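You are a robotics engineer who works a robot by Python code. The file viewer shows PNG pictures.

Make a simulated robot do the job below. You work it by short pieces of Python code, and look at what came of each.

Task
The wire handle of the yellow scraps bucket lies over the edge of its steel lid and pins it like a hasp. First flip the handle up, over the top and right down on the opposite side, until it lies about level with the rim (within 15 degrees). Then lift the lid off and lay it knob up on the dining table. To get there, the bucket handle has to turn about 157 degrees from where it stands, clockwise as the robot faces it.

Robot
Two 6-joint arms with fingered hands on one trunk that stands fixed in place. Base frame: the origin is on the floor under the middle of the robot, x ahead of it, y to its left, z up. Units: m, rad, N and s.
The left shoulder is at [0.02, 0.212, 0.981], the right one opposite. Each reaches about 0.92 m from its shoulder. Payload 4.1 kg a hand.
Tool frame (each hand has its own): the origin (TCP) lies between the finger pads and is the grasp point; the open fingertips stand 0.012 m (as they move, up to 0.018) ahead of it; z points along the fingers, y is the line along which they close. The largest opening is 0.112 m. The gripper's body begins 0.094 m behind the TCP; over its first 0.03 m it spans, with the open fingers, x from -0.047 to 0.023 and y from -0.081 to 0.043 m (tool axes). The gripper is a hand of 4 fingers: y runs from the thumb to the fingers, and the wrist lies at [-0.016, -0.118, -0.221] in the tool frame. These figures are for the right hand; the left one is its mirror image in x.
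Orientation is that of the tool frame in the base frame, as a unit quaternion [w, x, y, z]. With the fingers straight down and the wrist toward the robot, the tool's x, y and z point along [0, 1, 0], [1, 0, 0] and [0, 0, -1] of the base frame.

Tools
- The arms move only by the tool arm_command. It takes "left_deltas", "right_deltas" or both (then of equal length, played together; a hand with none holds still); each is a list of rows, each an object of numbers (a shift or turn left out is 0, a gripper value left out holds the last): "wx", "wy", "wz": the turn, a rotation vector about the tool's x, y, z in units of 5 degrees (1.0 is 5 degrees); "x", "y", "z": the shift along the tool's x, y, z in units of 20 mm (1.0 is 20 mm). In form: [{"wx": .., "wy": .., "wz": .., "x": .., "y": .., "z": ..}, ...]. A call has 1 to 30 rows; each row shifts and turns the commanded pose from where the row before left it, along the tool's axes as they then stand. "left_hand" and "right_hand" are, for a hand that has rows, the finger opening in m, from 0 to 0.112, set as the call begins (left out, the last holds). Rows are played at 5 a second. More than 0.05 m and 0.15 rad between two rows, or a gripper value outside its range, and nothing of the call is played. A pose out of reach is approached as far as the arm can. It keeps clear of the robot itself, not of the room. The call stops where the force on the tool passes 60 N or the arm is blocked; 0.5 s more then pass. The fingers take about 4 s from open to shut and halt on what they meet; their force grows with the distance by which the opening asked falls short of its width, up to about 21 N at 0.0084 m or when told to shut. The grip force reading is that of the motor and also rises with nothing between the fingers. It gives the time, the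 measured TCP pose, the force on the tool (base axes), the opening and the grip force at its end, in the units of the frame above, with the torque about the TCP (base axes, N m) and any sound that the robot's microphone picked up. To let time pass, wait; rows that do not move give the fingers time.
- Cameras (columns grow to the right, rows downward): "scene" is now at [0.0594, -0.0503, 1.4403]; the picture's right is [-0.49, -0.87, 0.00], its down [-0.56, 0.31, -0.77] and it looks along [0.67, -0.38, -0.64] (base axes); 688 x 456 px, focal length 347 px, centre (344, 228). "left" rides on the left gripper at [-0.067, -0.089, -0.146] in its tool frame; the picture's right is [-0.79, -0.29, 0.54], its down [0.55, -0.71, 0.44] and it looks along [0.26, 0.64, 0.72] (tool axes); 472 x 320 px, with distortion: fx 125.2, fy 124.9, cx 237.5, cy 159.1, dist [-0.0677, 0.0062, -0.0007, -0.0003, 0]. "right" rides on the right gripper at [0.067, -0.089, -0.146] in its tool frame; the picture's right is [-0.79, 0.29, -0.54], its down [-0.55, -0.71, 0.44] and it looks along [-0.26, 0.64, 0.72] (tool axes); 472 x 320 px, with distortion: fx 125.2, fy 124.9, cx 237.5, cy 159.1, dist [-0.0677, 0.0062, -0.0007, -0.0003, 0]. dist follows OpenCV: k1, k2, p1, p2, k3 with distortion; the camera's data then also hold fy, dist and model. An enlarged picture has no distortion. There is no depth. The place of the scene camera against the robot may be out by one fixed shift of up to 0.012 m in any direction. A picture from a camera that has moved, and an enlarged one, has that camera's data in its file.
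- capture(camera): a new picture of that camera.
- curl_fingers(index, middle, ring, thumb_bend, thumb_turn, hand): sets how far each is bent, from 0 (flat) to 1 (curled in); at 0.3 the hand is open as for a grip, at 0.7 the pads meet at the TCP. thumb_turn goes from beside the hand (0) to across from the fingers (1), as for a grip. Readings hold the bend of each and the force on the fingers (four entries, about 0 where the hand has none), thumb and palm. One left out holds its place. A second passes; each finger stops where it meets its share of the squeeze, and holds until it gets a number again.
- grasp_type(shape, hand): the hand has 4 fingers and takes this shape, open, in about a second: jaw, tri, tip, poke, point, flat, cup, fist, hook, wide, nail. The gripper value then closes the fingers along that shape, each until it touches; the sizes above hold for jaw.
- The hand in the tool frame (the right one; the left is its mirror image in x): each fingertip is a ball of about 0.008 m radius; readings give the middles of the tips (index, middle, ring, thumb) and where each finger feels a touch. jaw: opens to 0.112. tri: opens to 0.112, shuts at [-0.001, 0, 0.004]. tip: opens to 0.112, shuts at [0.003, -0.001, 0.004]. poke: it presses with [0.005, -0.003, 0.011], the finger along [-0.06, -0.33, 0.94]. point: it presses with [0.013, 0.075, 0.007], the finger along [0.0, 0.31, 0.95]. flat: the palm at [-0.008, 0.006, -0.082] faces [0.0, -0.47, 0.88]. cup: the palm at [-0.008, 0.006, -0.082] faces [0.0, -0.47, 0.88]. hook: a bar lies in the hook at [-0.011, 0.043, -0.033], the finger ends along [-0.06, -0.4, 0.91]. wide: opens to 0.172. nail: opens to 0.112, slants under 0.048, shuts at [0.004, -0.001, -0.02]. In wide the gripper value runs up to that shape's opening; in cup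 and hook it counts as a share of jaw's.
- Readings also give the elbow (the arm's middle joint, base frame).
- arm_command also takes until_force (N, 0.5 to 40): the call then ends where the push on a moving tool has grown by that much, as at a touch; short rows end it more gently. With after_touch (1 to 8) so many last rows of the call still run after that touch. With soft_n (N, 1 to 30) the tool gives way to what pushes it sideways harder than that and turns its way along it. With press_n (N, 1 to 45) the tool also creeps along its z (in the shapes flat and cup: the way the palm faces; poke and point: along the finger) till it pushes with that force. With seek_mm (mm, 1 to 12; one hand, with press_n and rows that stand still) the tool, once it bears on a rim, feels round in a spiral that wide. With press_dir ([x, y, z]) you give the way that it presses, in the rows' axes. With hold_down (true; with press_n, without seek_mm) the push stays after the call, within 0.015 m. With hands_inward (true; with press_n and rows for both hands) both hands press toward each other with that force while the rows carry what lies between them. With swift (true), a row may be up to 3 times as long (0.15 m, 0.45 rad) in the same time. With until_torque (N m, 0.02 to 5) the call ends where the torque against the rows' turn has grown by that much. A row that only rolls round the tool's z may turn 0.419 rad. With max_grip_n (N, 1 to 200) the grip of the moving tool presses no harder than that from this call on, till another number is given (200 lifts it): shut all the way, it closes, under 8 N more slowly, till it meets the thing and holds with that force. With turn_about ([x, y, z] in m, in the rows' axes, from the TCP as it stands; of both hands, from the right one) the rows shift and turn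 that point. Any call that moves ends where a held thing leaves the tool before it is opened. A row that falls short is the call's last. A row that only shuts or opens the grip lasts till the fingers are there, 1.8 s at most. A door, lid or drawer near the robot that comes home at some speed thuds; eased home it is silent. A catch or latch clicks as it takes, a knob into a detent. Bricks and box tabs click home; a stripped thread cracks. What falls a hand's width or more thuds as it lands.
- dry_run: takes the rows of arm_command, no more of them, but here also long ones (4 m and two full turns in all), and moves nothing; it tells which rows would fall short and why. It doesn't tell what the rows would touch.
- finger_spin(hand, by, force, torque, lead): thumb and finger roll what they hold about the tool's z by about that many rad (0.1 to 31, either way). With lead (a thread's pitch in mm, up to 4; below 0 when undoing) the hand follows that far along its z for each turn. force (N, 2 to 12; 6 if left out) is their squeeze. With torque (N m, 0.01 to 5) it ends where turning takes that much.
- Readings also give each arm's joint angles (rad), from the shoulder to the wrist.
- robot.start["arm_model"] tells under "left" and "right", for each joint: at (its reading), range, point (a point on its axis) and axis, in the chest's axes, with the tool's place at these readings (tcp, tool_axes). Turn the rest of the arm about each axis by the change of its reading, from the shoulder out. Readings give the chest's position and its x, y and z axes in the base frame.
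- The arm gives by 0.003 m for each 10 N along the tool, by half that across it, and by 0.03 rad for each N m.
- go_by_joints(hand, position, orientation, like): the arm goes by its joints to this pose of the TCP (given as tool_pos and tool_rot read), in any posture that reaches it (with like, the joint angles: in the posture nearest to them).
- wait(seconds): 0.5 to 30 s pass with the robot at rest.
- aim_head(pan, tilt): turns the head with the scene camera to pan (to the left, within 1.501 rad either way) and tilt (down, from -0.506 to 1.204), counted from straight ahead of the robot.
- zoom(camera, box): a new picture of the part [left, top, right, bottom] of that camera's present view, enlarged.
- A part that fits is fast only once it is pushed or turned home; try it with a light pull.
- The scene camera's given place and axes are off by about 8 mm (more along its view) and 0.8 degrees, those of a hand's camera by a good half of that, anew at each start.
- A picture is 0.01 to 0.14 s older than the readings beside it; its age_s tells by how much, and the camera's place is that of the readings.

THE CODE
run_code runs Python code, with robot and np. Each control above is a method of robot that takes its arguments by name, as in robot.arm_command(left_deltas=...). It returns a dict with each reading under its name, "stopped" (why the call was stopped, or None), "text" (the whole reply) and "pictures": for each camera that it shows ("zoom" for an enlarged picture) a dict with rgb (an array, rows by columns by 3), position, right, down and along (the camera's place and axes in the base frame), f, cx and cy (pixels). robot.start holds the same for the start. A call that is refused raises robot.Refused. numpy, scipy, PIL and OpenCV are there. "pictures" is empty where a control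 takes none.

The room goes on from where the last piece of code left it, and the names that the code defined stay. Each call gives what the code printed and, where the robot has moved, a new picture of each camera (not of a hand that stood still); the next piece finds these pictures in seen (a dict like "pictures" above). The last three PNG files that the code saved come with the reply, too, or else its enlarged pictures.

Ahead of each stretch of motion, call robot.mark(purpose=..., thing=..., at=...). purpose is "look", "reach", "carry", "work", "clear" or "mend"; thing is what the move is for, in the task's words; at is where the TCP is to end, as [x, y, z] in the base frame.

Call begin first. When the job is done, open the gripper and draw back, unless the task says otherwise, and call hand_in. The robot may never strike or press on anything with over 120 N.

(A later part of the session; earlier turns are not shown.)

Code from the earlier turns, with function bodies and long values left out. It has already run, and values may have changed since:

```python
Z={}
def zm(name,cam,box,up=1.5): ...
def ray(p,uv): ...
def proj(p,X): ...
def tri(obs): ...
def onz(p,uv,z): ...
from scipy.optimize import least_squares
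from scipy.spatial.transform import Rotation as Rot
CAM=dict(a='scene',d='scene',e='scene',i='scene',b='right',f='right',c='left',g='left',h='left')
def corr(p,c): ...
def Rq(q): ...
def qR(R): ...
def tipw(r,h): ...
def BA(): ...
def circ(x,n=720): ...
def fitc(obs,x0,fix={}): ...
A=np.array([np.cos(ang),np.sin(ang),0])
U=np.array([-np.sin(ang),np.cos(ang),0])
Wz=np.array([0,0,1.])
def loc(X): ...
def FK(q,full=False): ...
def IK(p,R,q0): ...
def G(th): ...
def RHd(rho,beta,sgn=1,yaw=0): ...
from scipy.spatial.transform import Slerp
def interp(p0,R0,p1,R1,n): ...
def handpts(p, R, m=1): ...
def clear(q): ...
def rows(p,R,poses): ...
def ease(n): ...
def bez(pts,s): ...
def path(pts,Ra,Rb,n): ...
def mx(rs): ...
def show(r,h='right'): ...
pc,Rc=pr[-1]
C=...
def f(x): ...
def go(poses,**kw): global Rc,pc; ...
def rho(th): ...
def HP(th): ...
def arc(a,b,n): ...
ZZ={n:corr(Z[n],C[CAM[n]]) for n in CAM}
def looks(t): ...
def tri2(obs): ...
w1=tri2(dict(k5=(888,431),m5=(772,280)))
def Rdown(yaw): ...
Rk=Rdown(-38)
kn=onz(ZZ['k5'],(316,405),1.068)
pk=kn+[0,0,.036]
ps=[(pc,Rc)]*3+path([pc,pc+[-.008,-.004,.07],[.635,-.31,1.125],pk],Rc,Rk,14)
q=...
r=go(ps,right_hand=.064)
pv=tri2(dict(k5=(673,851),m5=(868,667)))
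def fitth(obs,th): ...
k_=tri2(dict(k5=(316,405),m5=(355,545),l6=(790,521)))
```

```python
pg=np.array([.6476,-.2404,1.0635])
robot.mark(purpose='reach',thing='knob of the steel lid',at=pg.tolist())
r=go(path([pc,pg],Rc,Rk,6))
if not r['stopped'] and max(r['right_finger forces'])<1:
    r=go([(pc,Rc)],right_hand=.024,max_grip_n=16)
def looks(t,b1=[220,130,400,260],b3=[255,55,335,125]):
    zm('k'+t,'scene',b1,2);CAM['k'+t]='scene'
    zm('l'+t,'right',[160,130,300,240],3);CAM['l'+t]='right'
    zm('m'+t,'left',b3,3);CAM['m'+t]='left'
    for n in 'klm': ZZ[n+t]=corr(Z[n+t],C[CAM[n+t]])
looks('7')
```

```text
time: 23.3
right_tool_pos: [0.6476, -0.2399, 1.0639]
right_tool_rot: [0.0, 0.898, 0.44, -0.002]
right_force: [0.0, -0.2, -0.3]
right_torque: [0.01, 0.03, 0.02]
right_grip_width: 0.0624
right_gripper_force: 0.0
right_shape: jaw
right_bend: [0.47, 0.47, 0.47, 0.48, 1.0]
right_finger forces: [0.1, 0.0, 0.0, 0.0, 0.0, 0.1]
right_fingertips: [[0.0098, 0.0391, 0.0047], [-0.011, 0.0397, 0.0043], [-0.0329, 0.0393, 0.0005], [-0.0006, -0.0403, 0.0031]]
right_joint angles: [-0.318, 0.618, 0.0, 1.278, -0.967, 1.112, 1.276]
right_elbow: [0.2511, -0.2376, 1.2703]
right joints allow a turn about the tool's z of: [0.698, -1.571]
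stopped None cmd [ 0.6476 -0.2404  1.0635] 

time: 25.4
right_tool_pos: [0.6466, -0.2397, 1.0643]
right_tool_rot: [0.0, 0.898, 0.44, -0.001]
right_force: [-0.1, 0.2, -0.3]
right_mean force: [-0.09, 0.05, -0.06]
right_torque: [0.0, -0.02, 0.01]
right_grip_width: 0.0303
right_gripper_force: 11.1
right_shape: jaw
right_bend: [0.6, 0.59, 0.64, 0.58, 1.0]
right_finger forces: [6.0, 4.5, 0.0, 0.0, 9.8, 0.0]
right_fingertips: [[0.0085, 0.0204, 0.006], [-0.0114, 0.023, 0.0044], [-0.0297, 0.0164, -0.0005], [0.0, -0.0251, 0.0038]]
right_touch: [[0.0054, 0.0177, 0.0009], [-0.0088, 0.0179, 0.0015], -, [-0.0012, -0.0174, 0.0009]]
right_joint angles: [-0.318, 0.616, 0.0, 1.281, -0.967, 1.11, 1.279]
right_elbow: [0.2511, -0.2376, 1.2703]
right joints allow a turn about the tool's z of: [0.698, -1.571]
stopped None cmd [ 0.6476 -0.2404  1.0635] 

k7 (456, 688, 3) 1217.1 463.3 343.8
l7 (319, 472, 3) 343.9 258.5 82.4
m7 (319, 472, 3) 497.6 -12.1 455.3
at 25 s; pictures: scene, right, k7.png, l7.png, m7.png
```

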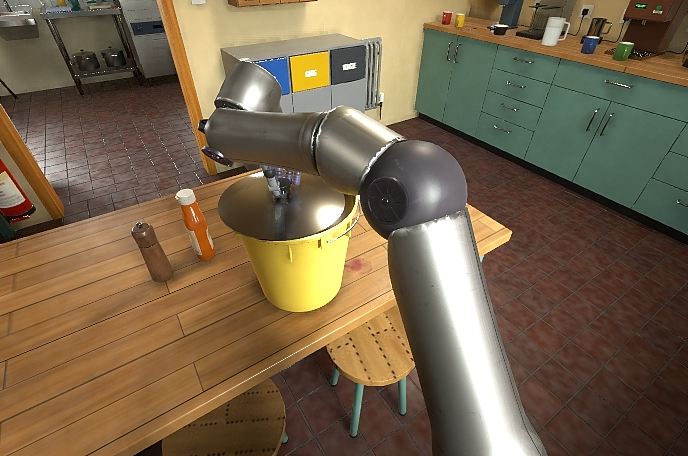

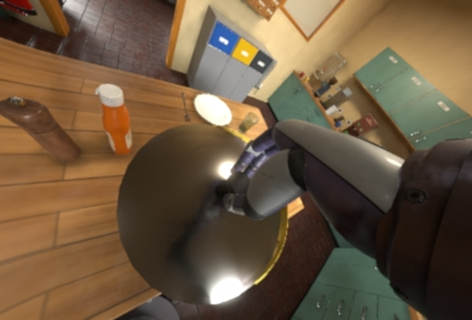

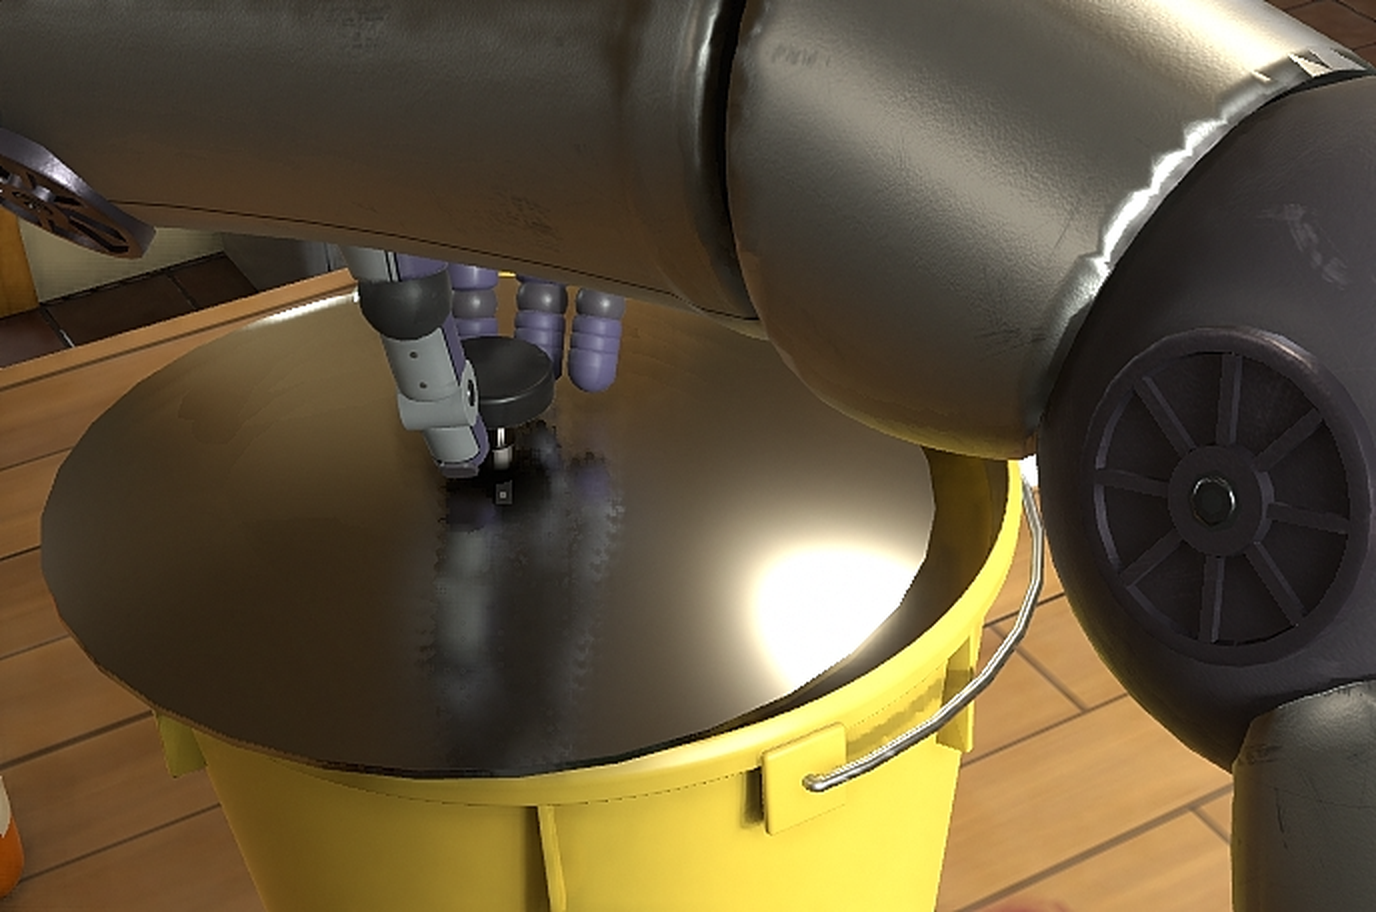

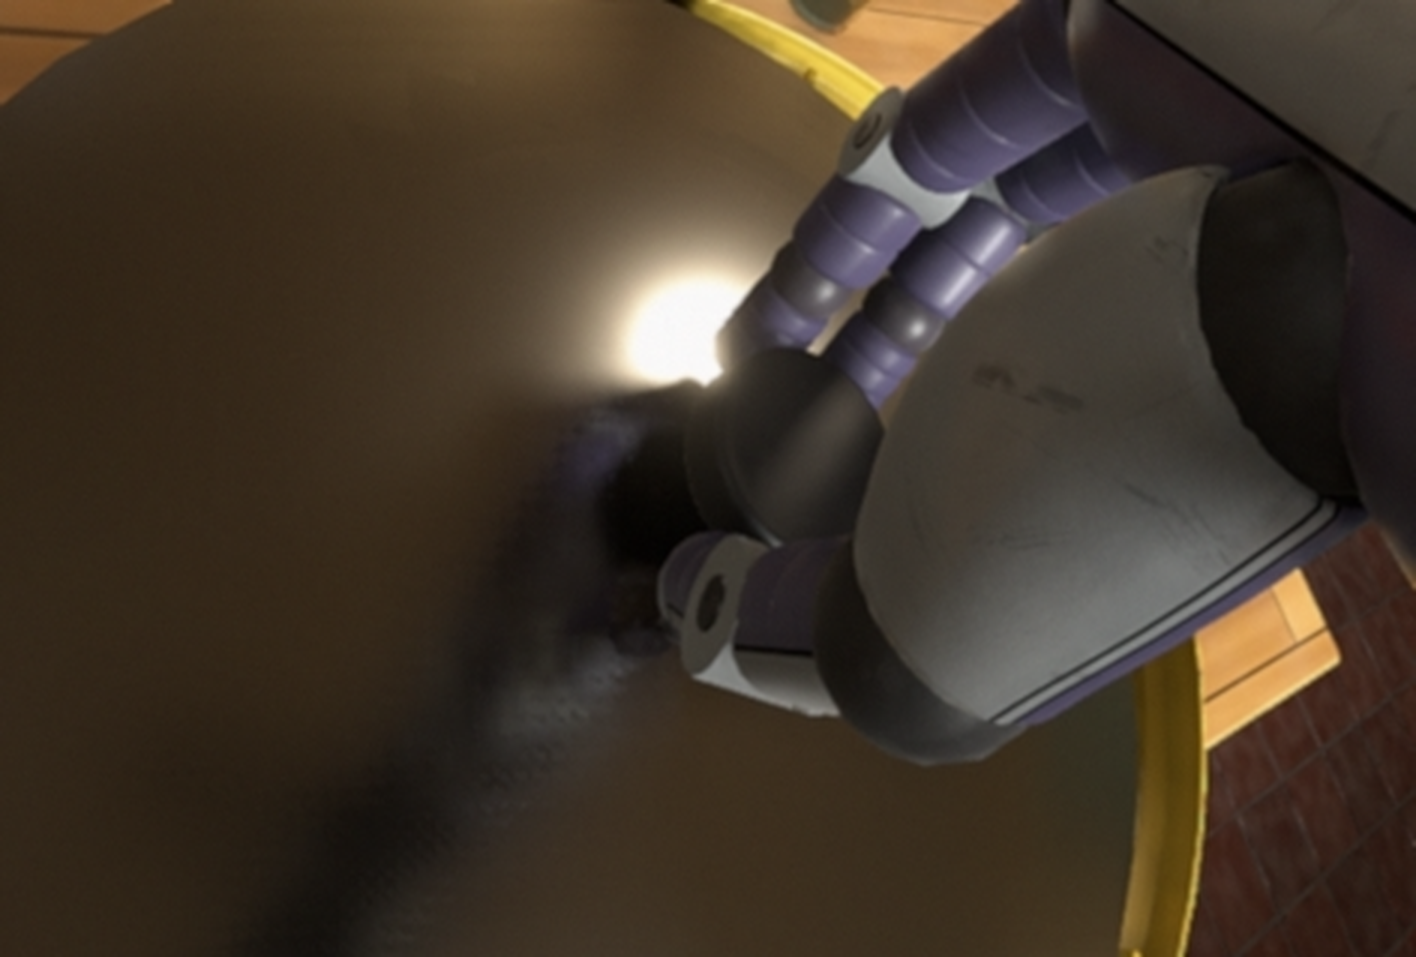

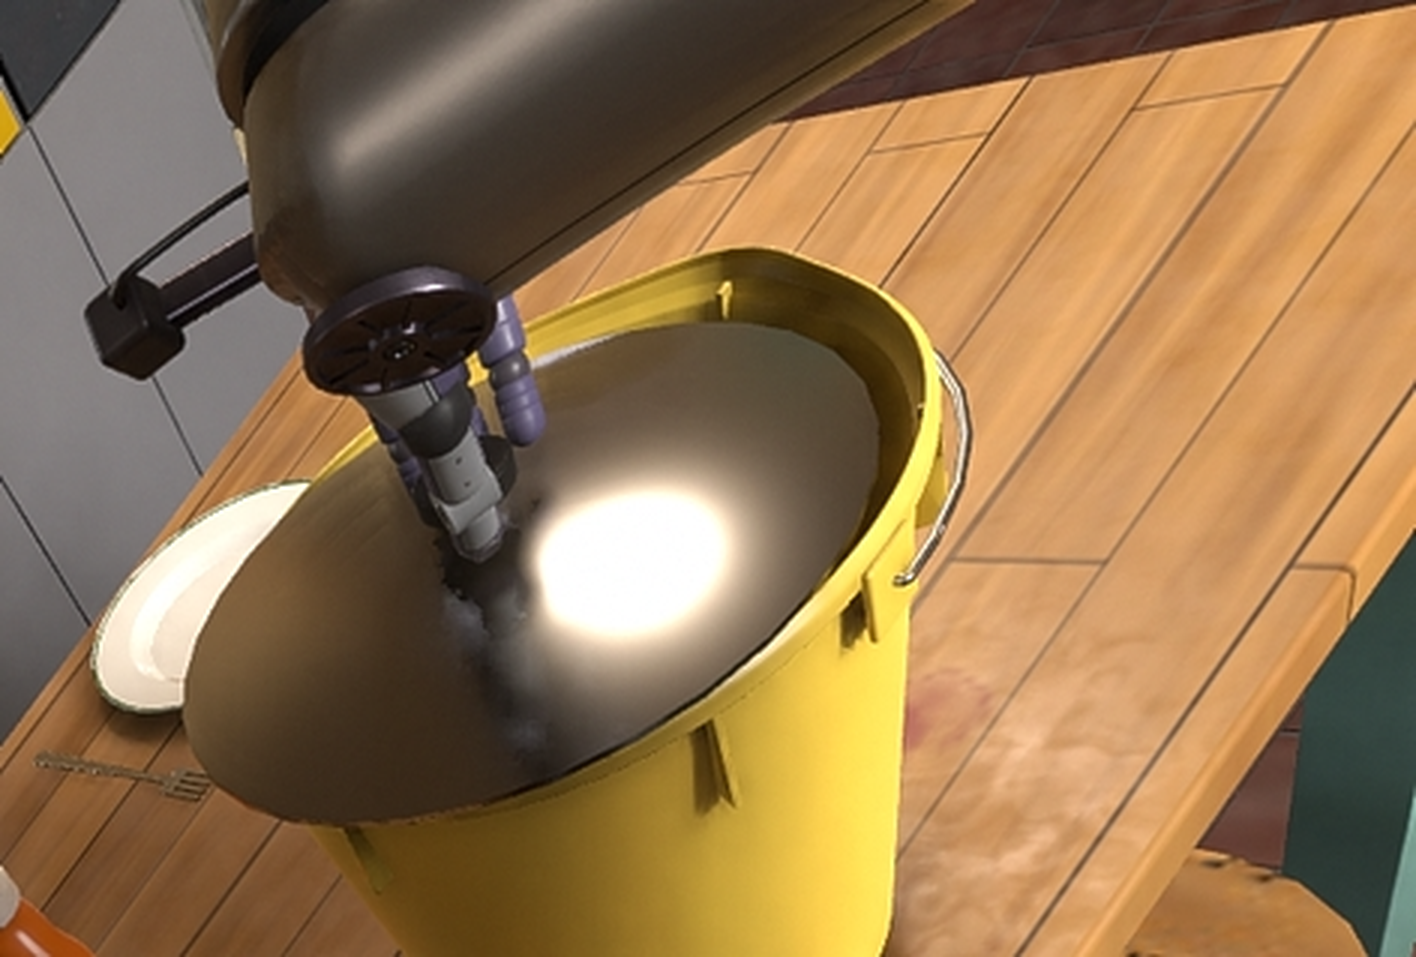

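```python
pplace=np.array([.655,-.615,.753+.041])
robot.mark(purpose='carry',thing='steel lid',at=pplace.tolist())
r=go(path([pc,pc+[0,0,.04],pc+[-.012,-.005,.06]],Rc,Rk,8),right_hand=.017,max_grip_n=18)
looks('8',[200,110,400,260],[245,50,335,130])
```

```text
time: 28.1
right_tool_pos: [0.6342, -0.2447, 1.1234]
right_tool_rot: [0.0, 0.898, 0.44, -0.001]
right_force: [-0.4, -0.3, -4.4]
right_torque: [0.03, 0.02, 0.0]
right_grip_width: 0.026
right_gripper_force: 17.8
right_shape: jaw
right_bend: [0.64, 0.61, 0.66, 0.6, 1.0]
right_finger forces: [9.2, 12.4, 0.1, 0.0, 14.6, 0.0]
right_fingertips: [[0.0076, 0.0168, 0.003], [-0.0111, 0.0199, 0.0045], [-0.0299, 0.0149, 0.0], [-0.0001, -0.0209, 0.0027]]
right_touch: [[0.0055, 0.017, -0.0027], [-0.0089, 0.0193, 0.0015], -, [-0.0012, -0.0169, -0.0031]]
right_joint angles: [-0.36, 0.606, 0.0, 1.094, -0.902, 1.26, 1.134]
right_elbow: [0.2447, -0.2314, 1.2792]
right joints allow a turn about the tool's z of: [0.524, -1.222]
stopped None cmd [ 0.6356 -0.2454  1.1235] 

k8 (456, 688, 3) 1054.9 477.8 358.7
l8 (319, 472, 3) 343.9 258.5 82.4
m8 (319, 472, 3) 436.9 34.6 421.2
at 28 s; pictures: scene, right, k8.png, l8.png, m8.png
```

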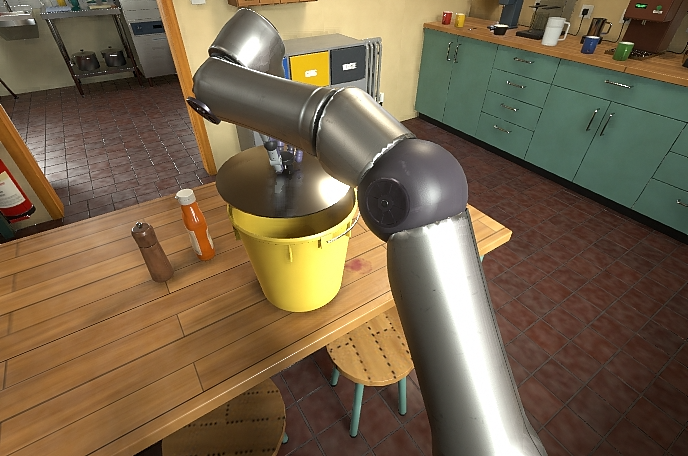

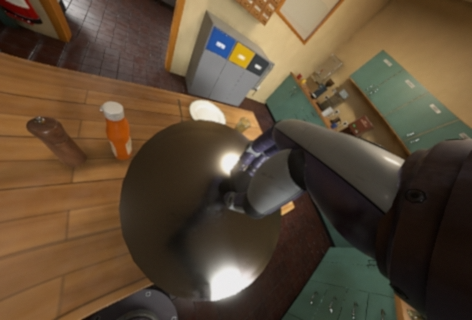

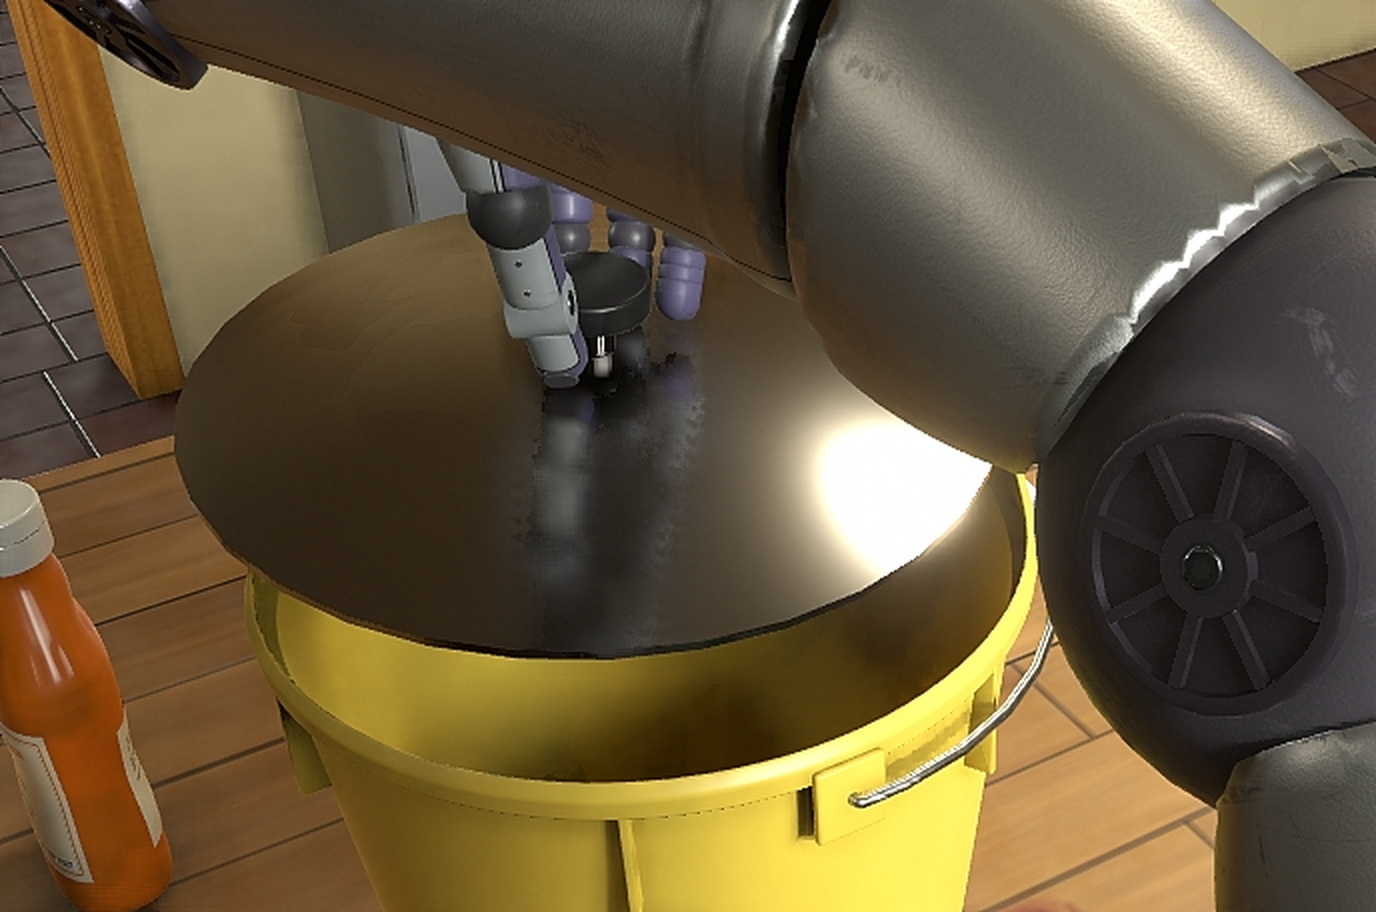

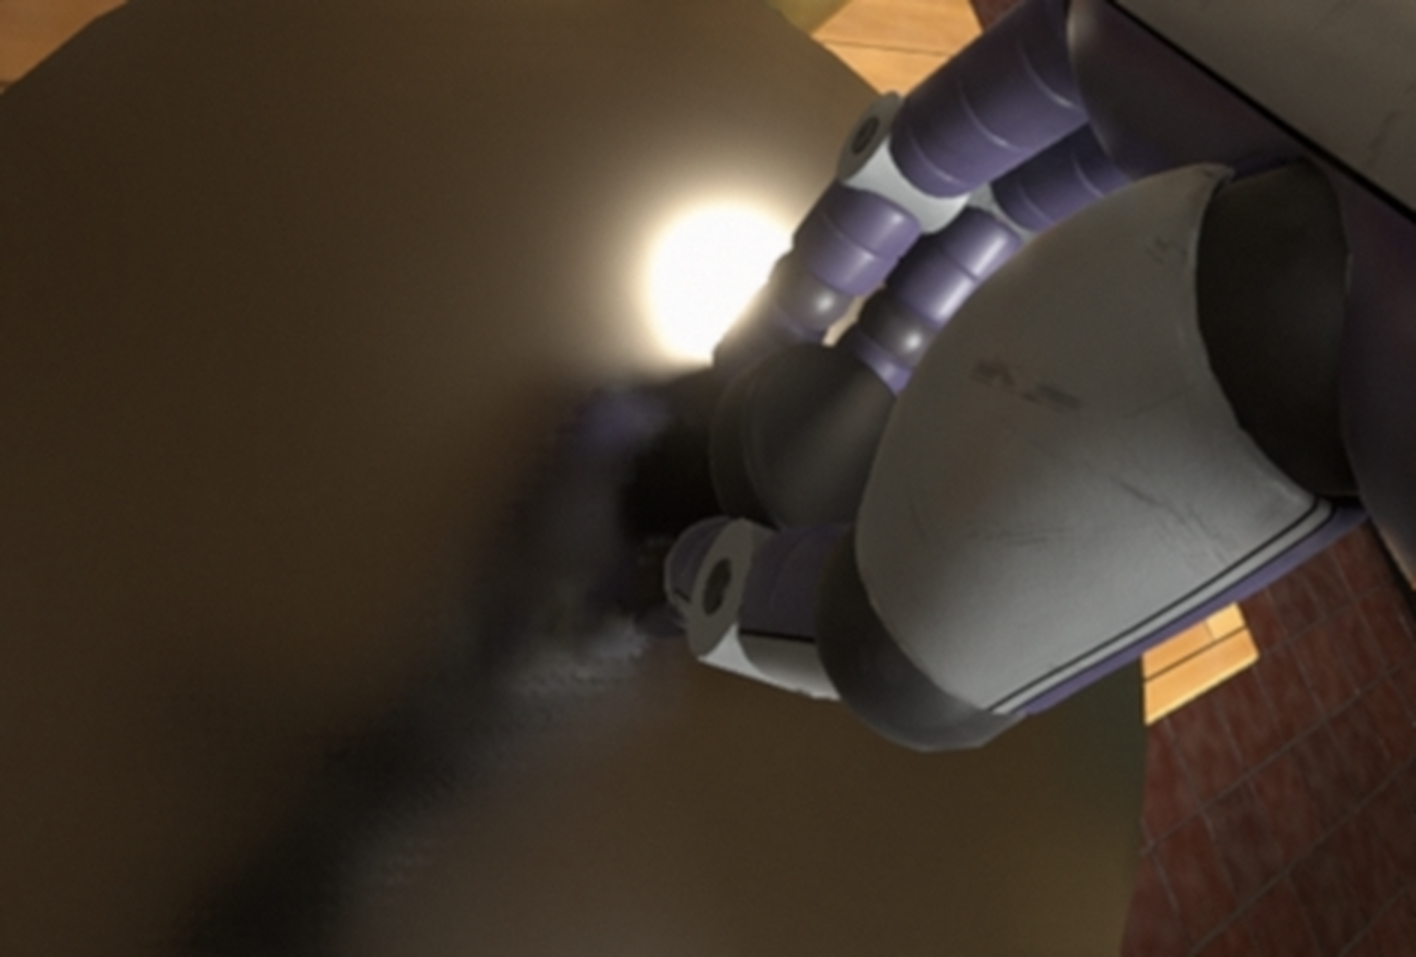

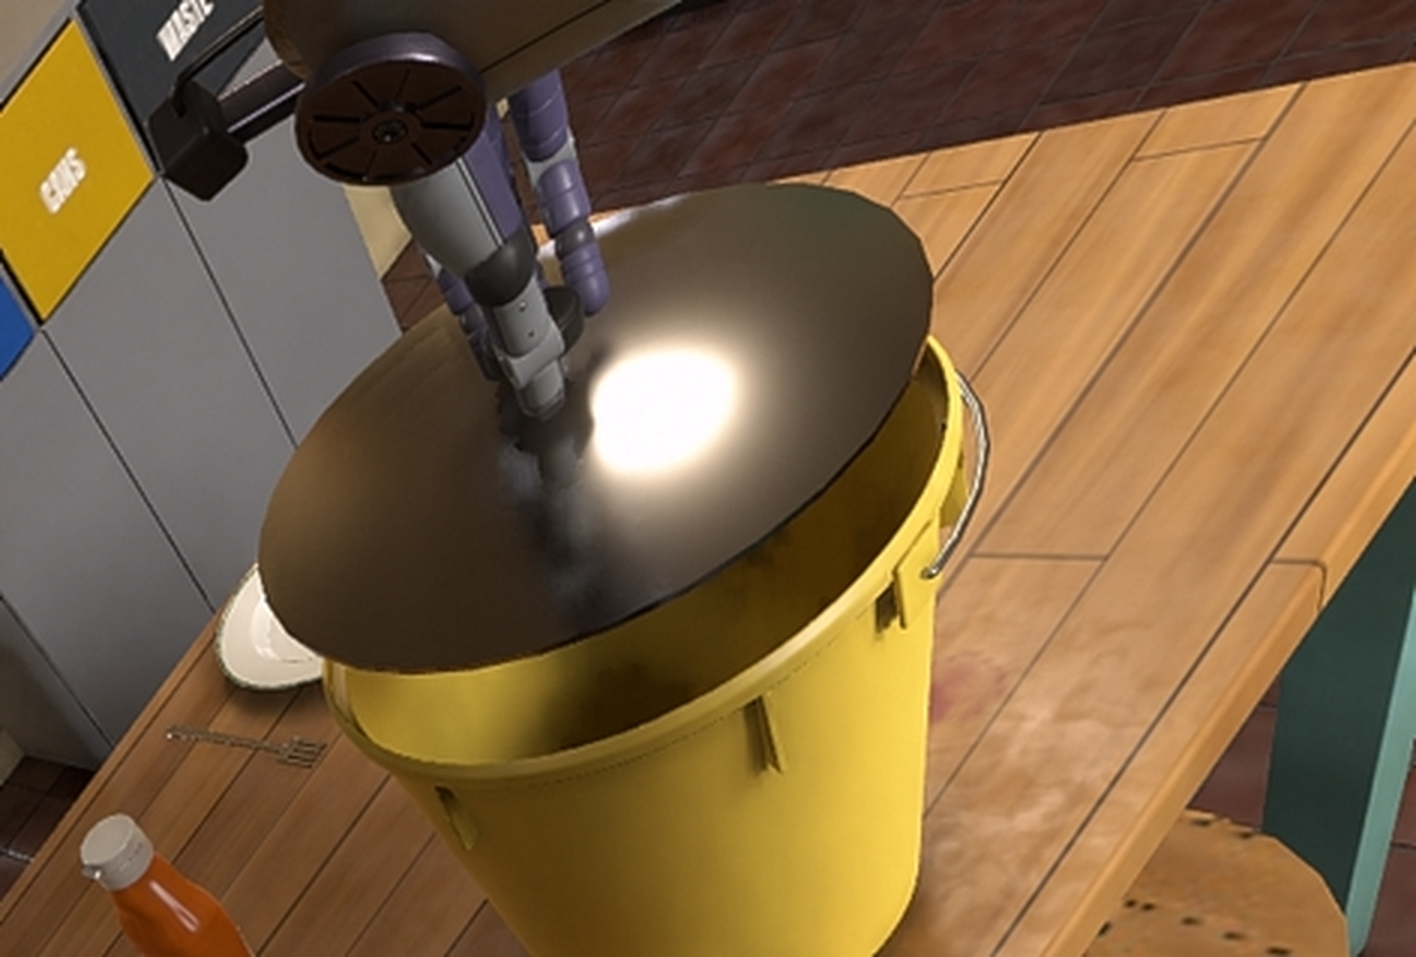

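```python
ZZ['r8']=corr(seen['right'],C['right'])
ob=dict(k8=[(175,440),(195,505),(245,562),(330,612),(440,645),(580,659),(720,642),(830,603),(920,550),(980,485),(185,385),(230,320),(320,260),(440,218)],
m8=[(259,560),(275,620),(320,657),(400,672),(500,662),(600,630),(700,575),(800,500),(880,425),(925,340),(932,280),(900,218),(850,192),(770,183),(680,198),(400,338),(320,420),(275,490)],
r8=[(120,200),(127,170),(150,139),(190,121),(127,240),(150,275),(185,297),(215,301),(250,283),(272,255)])
L2=fitc(ob,[.634,-.245,1.085,.133,0,0],{3:.1333})
pm,Rmm=np.array(r['right_tool_pos']),Rq(r['right_tool_rot'])
nl=Rot.from_rotvec([L2[4],L2[5],0]).apply([0,0,1]);cl=Rmm.T@(L2[:3]-pm);nt=Rmm.T@nl;print(cl,nt)
def level(R):
    n=R@nt;ax=np.cross(n,Wz);return Rot.from_rotvec(ax/np.linalg.norm(ax)*np.arcsin(np.linalg.norm(ax))).as_matrix()@R
Rp=level(Rdown(-38));lidc=np.array([.655,-.615,.755])
pplace=lidc-Rp@cl;pab=pplace+[0,0,.024]
ctrl=[pc,[.585,-.42,1.13],[.53,-.70,1.16],[.62,-.62,1.02],pab+[0,0,.08],pab]
ss=np.linspace(0,1,400);cv=np.array([bez(ctrl,s) for s in ss]);sl_=np.r_[0,np.cumsum(np.linalg.norm(np.diff(cv,axis=0),axis=1))];print(sl_[-1])
SL=Slerp([0,1],Rot.from_matrix([Rc,Rp]))
ps=[(bez(ctrl,np.interp(e*sl_[-1],sl_,ss)),SL(min(1,1.6*e)).as_matrix()) for e in ease(26)]
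q=np.array(r['right_joint angles']);bc=np.array([.645,-.264])
for p,R in ps:
    q,e=IK(p,R,q);c=p+R@cl;print(p.round(3),'gap h %.3f v %.3f'%(np.linalg.norm(c[:2]-bc)-.134-.156,c[2]-1.025),q.round(2),round(e,4))
print(mx(rows(pc,Rc,ps)),robot.dry_run(right_deltas=rows(pc,Rc,ps+[(pplace-[0,0,.01],Rp)]))['text'])
```

```text
[ 0.6355 -0.2476  1.0906  0.1333  0.0297 -0.0524] rms 1.271876308928796
[-0.0015  0.0028  0.0328] [-0.0574 -0.024  -0.9981]
0.640573443180344
[ 0.635 -0.248  1.124] gap h -0.274 v 0.066 [-0.36  0.61  0.    1.09 -0.9   1.26  1.13] 0.0
[ 0.633 -0.254  1.124] gap h -0.277 v 0.066 [-0.35  0.6   0.    1.1  -0.9   1.25  1.13] 0.0
[ 0.63  -0.265  1.124] gap h -0.275 v 0.067 [-0.33  0.58  0.    1.12 -0.9   1.24  1.11] 0.0
[ 0.626 -0.281  1.125] gap h -0.263 v 0.067 [-0.31  0.55  0.    1.14 -0.9   1.23  1.1 ] 0.0
[ 0.621 -0.3    1.126] gap h -0.245 v 0.068 [-0.28  0.53  0.    1.16 -0.89  1.21  1.07] 0.0
[ 0.615 -0.323  1.127] gap h -0.221 v 0.069 [-0.24  0.5   0.    1.18 -0.89  1.19  1.03] 0.0
[ 0.609 -0.35   1.128] gap h -0.194 v 0.070 [-0.2   0.48  0.    1.18 -0.87  1.18  0.98] 0.0
[ 0.602 -0.38   1.128] gap h -0.164 v 0.070 [-0.14  0.46  0.    1.18 -0.85  1.16  0.92] 0.0
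[ 0.596 -0.412  1.128] gap h -0.131 v 0.070 [-0.09  0.45  0.    1.15 -0.83  1.14  0.85] 0.0
[ 0.59  -0.447  1.126] gap h -0.096 v 0.068 [-0.02  0.44  0.    1.12 -0.8   1.13  0.77] 0.0
[ 0.586 -0.483  1.121] gap h -0.060 v 0.064 [ 0.05  0.46  0.    1.06 -0.76  1.11  0.67] 0.0
[ 0.583 -0.52   1.113] gap h -0.023 v 0.055 [ 0.12  0.49  0.    0.98 -0.71  1.11  0.57] 0.0
[ 0.583 -0.556  1.099] gap h 0.012 v 0.041 [ 0.2   0.54  0.    0.88 -0.66  1.1   0.48] 0.0
[ 0.588 -0.586  1.076] gap h 0.041 v 0.018 [ 0.26  0.61  0.    0.78 -0.62  1.09  0.4 ] 0.0
[ 0.597 -0.607  1.045] gap h 0.060 v -0.012 [ 0.31  0.68  0.    0.73 -0.6   1.05  0.36] 0.0
[ 0.609 -0.616  1.012] gap h 0.068 v -0.046 [ 0.34  0.73  0.    0.74 -0.6   0.99  0.37] 0.0
[ 0.62  -0.619  0.979] gap h 0.070 v -0.079 [ 0.35  0.76  0.    0.77 -0.62  0.92  0.41] 0.0
[ 0.63  -0.619  0.947] gap h 0.069 v -0.111 [ 0.37  0.8   0.    0.81 -0.65  0.85  0.45] 0.0
[ 0.639 -0.617  0.918] gap h 0.067 v -0.140 [ 0.38  0.83  0.    0.85 -0.68  0.79  0.5 ] 0.0
[ 0.645 -0.615  0.891] gap h 0.065 v -0.166 [ 0.39  0.86  0.    0.88 -0.71  0.73  0.55] 0.0
[ 0.65  -0.613  0.868] gap h 0.063 v -0.190 [ 0.4   0.89  0.    0.91 -0.75  0.69  0.59] 0.0
[ 0.653 -0.612  0.848] gap h 0.062 v -0.209 [ 0.4   0.91  0.    0.93 -0.78  0.65  0.63] 0.0
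[ 0.655 -0.611  0.833] gap h 0.061 v -0.225 [ 0.41  0.93  0.    0.95 -0.81  0.62  0.67] 0.0
[ 0.655 -0.611  0.821] gap h 0.061 v -0.237 [ 0.42  0.94  0.    0.96 -0.84  0.6   0.69] 0.0
[ 0.655 -0.611  0.814] gap h 0.061 v -0.244 [ 0.42  0.95  0.    0.97 -0.85  0.58  0.71] 0.0
[ 0.655 -0.611  0.812] gap h 0.061 v -0.246 [ 0.43  0.95  0.    0.98 -0.86  0.58  0.72] 0.0
(np.float64(0.0385208144596332), np.float64(0.006000343268809823)) every row is in reach
right fingertips at the last pose, as now bent (base frame): [[0.673, -0.615, 0.775], [0.664, -0.632, 0.775], [0.649, -0.644, 0.78], [0.638, -0.598, 0.776]]
at 28 s; pictures: scene
```

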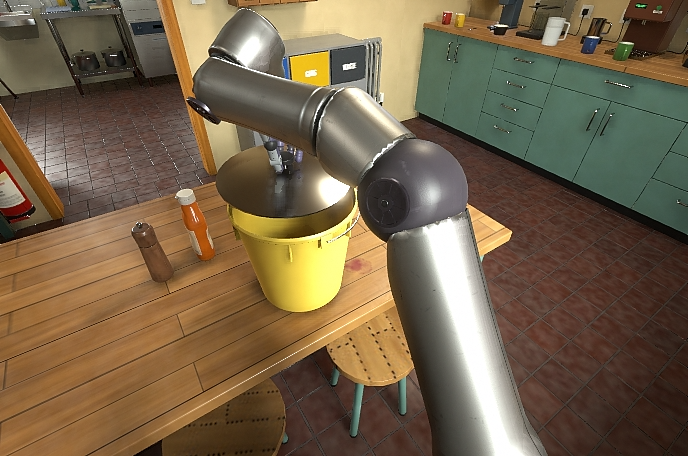

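```python
robot.mark(purpose='carry',thing='steel lid',at=pplace.tolist())
r=go(ps)
if not r['stopped'] and r['right_force'][2]<-2.5:
    r=go([(pc-[0,0,.004*i],Rc) for i in range(1,10)],until_force=3.5)
looks('9',[300,160,520,330],[280,60,360,130])
```

```text
time: 33.7
right_tool_pos: [0.6549, -0.6104, 0.812]
right_tool_rot: [0.003, 0.897, 0.441, -0.031]
right_force: [-0.1, -0.2, -3.0]
right_torque: [0.0, 0.0, 0.03]
right_grip_width: 0.0257
right_gripper_force: 17.5
right_shape: jaw
right_bend: [0.64, 0.62, 0.66, 0.6, 1.0]
right_finger forces: [9.4, 11.3, 0.0, 0.1, 15.0, 0.0]
right_fingertips: [[0.0077, 0.0177, 0.0037], [-0.0111, 0.0199, 0.0045], [-0.0299, 0.0149, 0.0], [-0.0003, -0.0208, 0.0029]]
right_touch: [[0.0059, 0.0171, -0.0022], [-0.0081, 0.0188, -0.0005], -, [-0.0021, -0.0169, -0.0033]]
right_joint angles: [0.429, 0.946, 0.0, 0.991, -0.873, 0.565, 0.726]
right_elbow: [0.3144, -0.4018, 1.1118]
right joints allow a turn about the tool's z of: [0.698, -0.175]
stopped None cmd [ 0.6555 -0.6111  0.8117] 

time: 35.6
right_tool_pos: [0.6561, -0.6111, 0.7938]
right_tool_rot: [0.005, 0.897, 0.44, -0.03]
right_force: [-0.5, 1.1, -3.4]
right_torque: [0.04, -0.11, -0.02]
right_grip_width: 0.0257
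right_gripper_force: 17.6
right_shape: jaw
right_bend: [0.64, 0.62, 0.66, 0.6, 1.0]
right_finger forces: [12.1, 11.1, 0.1, 0.1, 15.5, 0.1]
right_fingertips: [[0.0077, 0.0177, 0.0037], [-0.0111, 0.0199, 0.0045], [-0.0299, 0.0149, 0.0], [-0.0003, -0.0208, 0.0029]]
right_touch: [[0.0081, 0.0172, 0.002], [-0.0092, 0.0196, 0.0], -, [-0.002, -0.0183, -0.0035]]
right_joint angles: [0.443, 0.969, 0.0, 1.009, -0.916, 0.527, 0.771]
right_elbow: [0.3168, -0.4023, 1.1021]
right joints allow a turn about the tool's z of: [0.698, 0.0]
stopped in row 7 (right hand): the force on the tool changed by as much as was asked; the commanded pose now lies on the row's line, as far along as the tool got
stopped stopped in row 7 (right hand): the force on the tool changed by as much as was asked; the commanded pose now lies on the row's line, as far along as the tool got cmd [ 0.6561 -0.6111  0.7938] 

k9 (456, 688, 3) 930.8 167.0 182.4
l9 (319, 472, 3) 343.9 258.5 82.4
m9 (319, 472, 3) 487.2 -115.9 433.7
at 36 s; pictures: scene, right, k9.png, l9.png, m9.png
```

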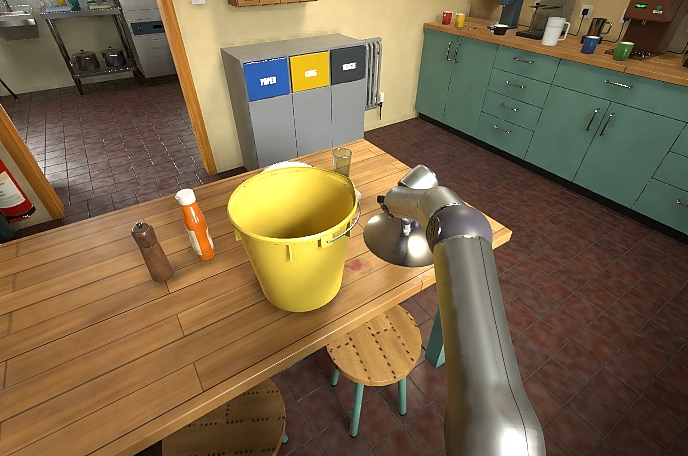

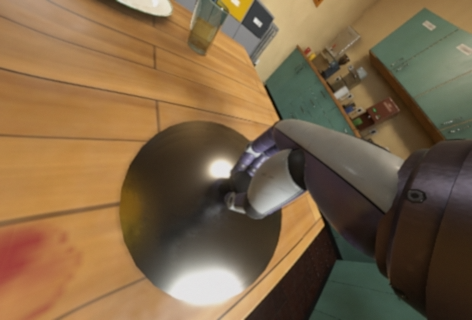

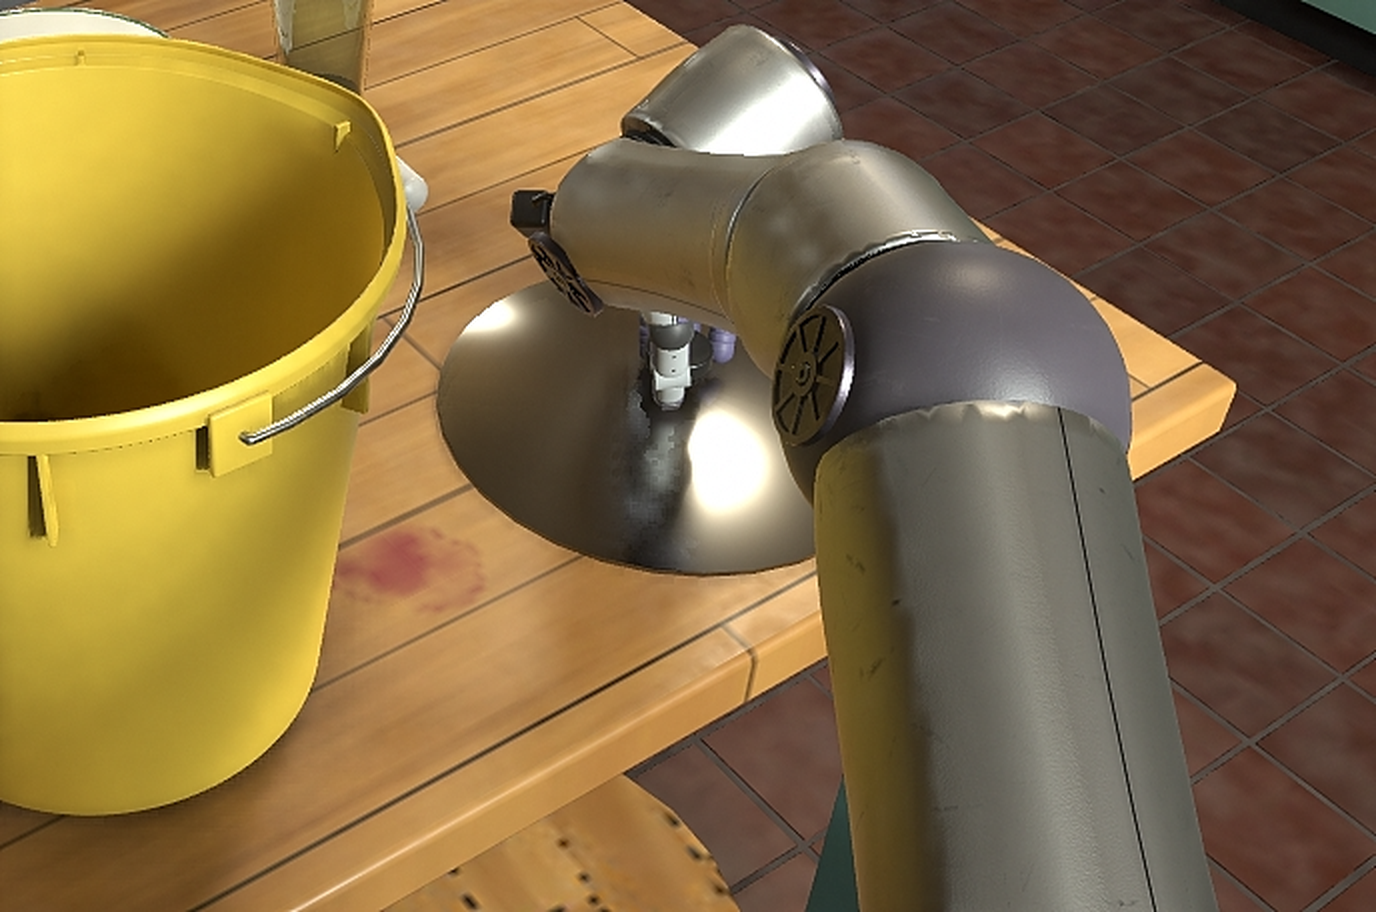

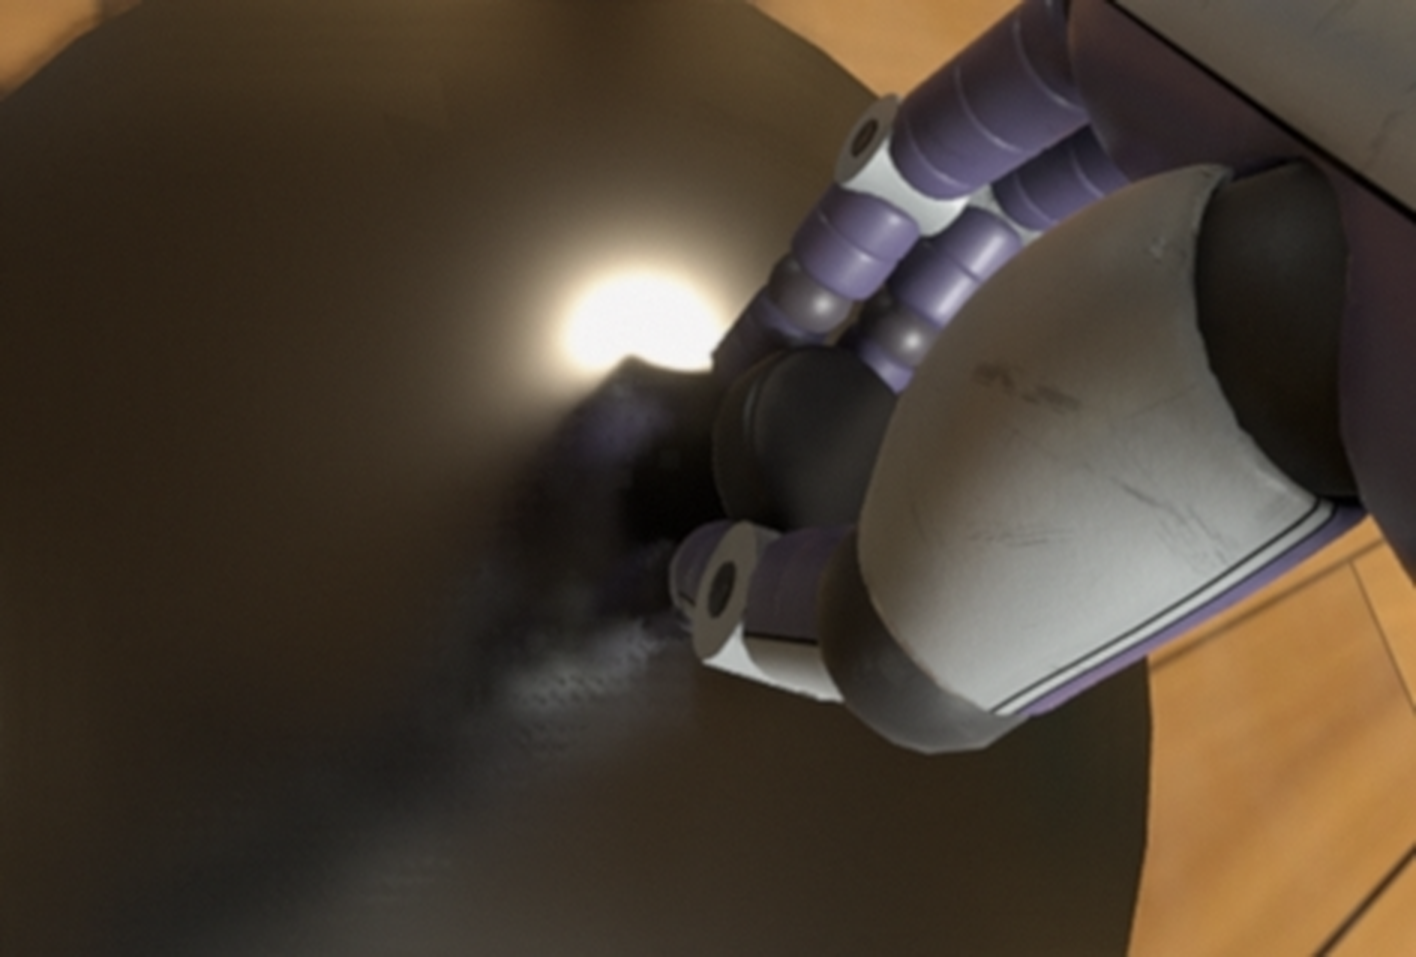

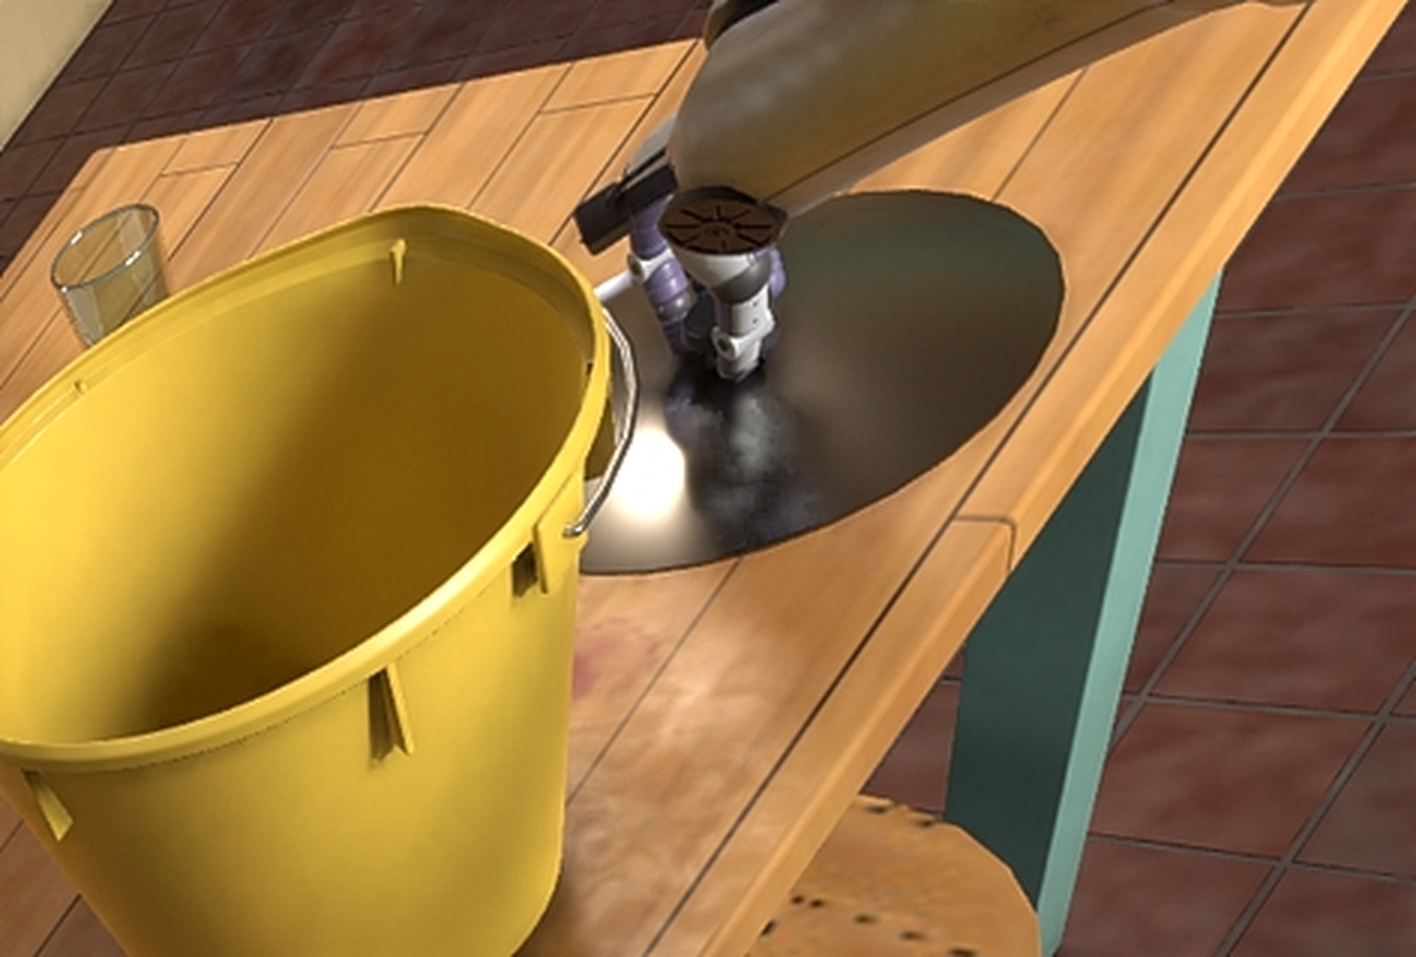

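```python
p_=pc.copy()
r=go([(p_-[0,0,d],Rc) for d in (.0012,.0022,.003,.003,.003)])
fz=r.get('right_mean force',r['right_force'])[2];print(fz)
released=False
if fz>-2:
    pend=pc+np.array([-.06,0,.15])
    robot.mark(purpose='clear',thing='steel lid',at=pend.tolist())
    r=go([(pc,Rc)],right_hand=.066)
    if max(r['right_finger forces'])<.6 and r['right_grip_width']>.05:
        r=go(path([pc,pc+[0,0,.08],pend],Rc,Rc,9),right_hand=.1);released=True
looks('10',[300,160,520,330],[280,60,360,130])
```

```text
time: 36.6
right_tool_pos: [0.6559, -0.6108, 0.7937]
right_tool_rot: [0.004, 0.897, 0.441, -0.03]
right_force: [-0.6, -2.0, 2.2]
right_mean force: [-0.13, -2.2, 2.45]
right_torque: [0.01, -0.2, -0.02]
right_grip_width: 0.0257
right_gripper_force: 18.3
right_shape: jaw
right_bend: [0.64, 0.62, 0.66, 0.6, 1.0]
right_finger forces: [16.1, 11.2, 0.0, 0.1, 14.9, 0.0]
right_fingertips: [[0.0077, 0.0177, 0.0037], [-0.0111, 0.0199, 0.0045], [-0.0299, 0.0149, 0.0], [-0.0003, -0.0208, 0.0029]]
right_touch: [[0.0088, 0.0169, 0.0053], [-0.009, 0.0193, 0.0004], -, [-0.0014, -0.0179, -0.0031]]
right_joint angles: [0.443, 0.97, 0.0, 1.005, -0.911, 0.529, 0.768]
right_elbow: [0.3168, -0.4023, 1.1021]
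right joints allow a turn about the tool's z of: [0.698, 0.0]
stopped None cmd [ 0.6561 -0.6111  0.7908] 

2.45
time: 38.9
right_tool_pos: [0.656, -0.6106, 0.7935]
right_tool_rot: [0.004, 0.897, 0.441, -0.03]
right_force: [0.1, -0.1, -0.3]
right_mean force: [0.09, 0.21, 0.05]
right_torque: [-0.03, -0.01, -0.01]
right_grip_width: 0.0657
right_gripper_force: 0.1
right_shape: jaw
right_bend: [0.46, 0.46, 0.46, 0.47, 1.0]
right_finger forces: [0.0, 0.0, 0.0, 0.1, 0.0, 0.1]
right_fingertips: [[0.0101, 0.0406, 0.0036], [-0.0108, 0.0408, 0.0034], [-0.0316, 0.0416, -0.0006], [-0.0007, -0.0416, 0.0029]]
right_joint angles: [0.443, 0.97, 0.0, 1.005, -0.911, 0.529, 0.768]
right_elbow: [0.3168, -0.4023, 1.1021]
right joints allow a turn about the tool's z of: [0.698, 0.0]
stopped None cmd [ 0.6561 -0.6111  0.7908] 

time: 41.0
right_tool_pos: [0.5971, -0.6108, 0.9424]
right_tool_rot: [0.001, 0.898, 0.44, -0.03]
right_force: [-0.8, 0.0, -1.0]
right_torque: [-0.01, 0.01, -0.03]
right_grip_width: 0.0989
right_gripper_force: 0.1
right_shape: jaw
right_bend: [0.35, 0.35, 0.35, 0.35, 0.98]
right_finger forces: [0.1, 0.0, 0.0, 0.0, 0.1, 0.1]
right_fingertips: [[0.0116, 0.0571, 0.0038], [-0.0113, 0.0576, 0.0041], [-0.034, 0.058, 0.0002], [0.0, -0.0589, 0.0023]]
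right_joint angles: [0.393, 0.641, 0.0, 1.166, -0.756, 0.682, 0.6]
right_elbow: [0.2524, -0.3972, 1.2083]
right joints allow a turn about the tool's z of: [0.873, -0.698]
stopped None cmd [ 0.5961 -0.6111  0.9408] 

k10 (456, 688, 3) 930.8 167.0 182.4
l10 (319, 472, 3) 343.9 258.5 82.4
m10 (319, 472, 3) 487.2 -115.9 433.7
at 41 s; pictures: scene, right, k10.png, l10.png, m10.png
```

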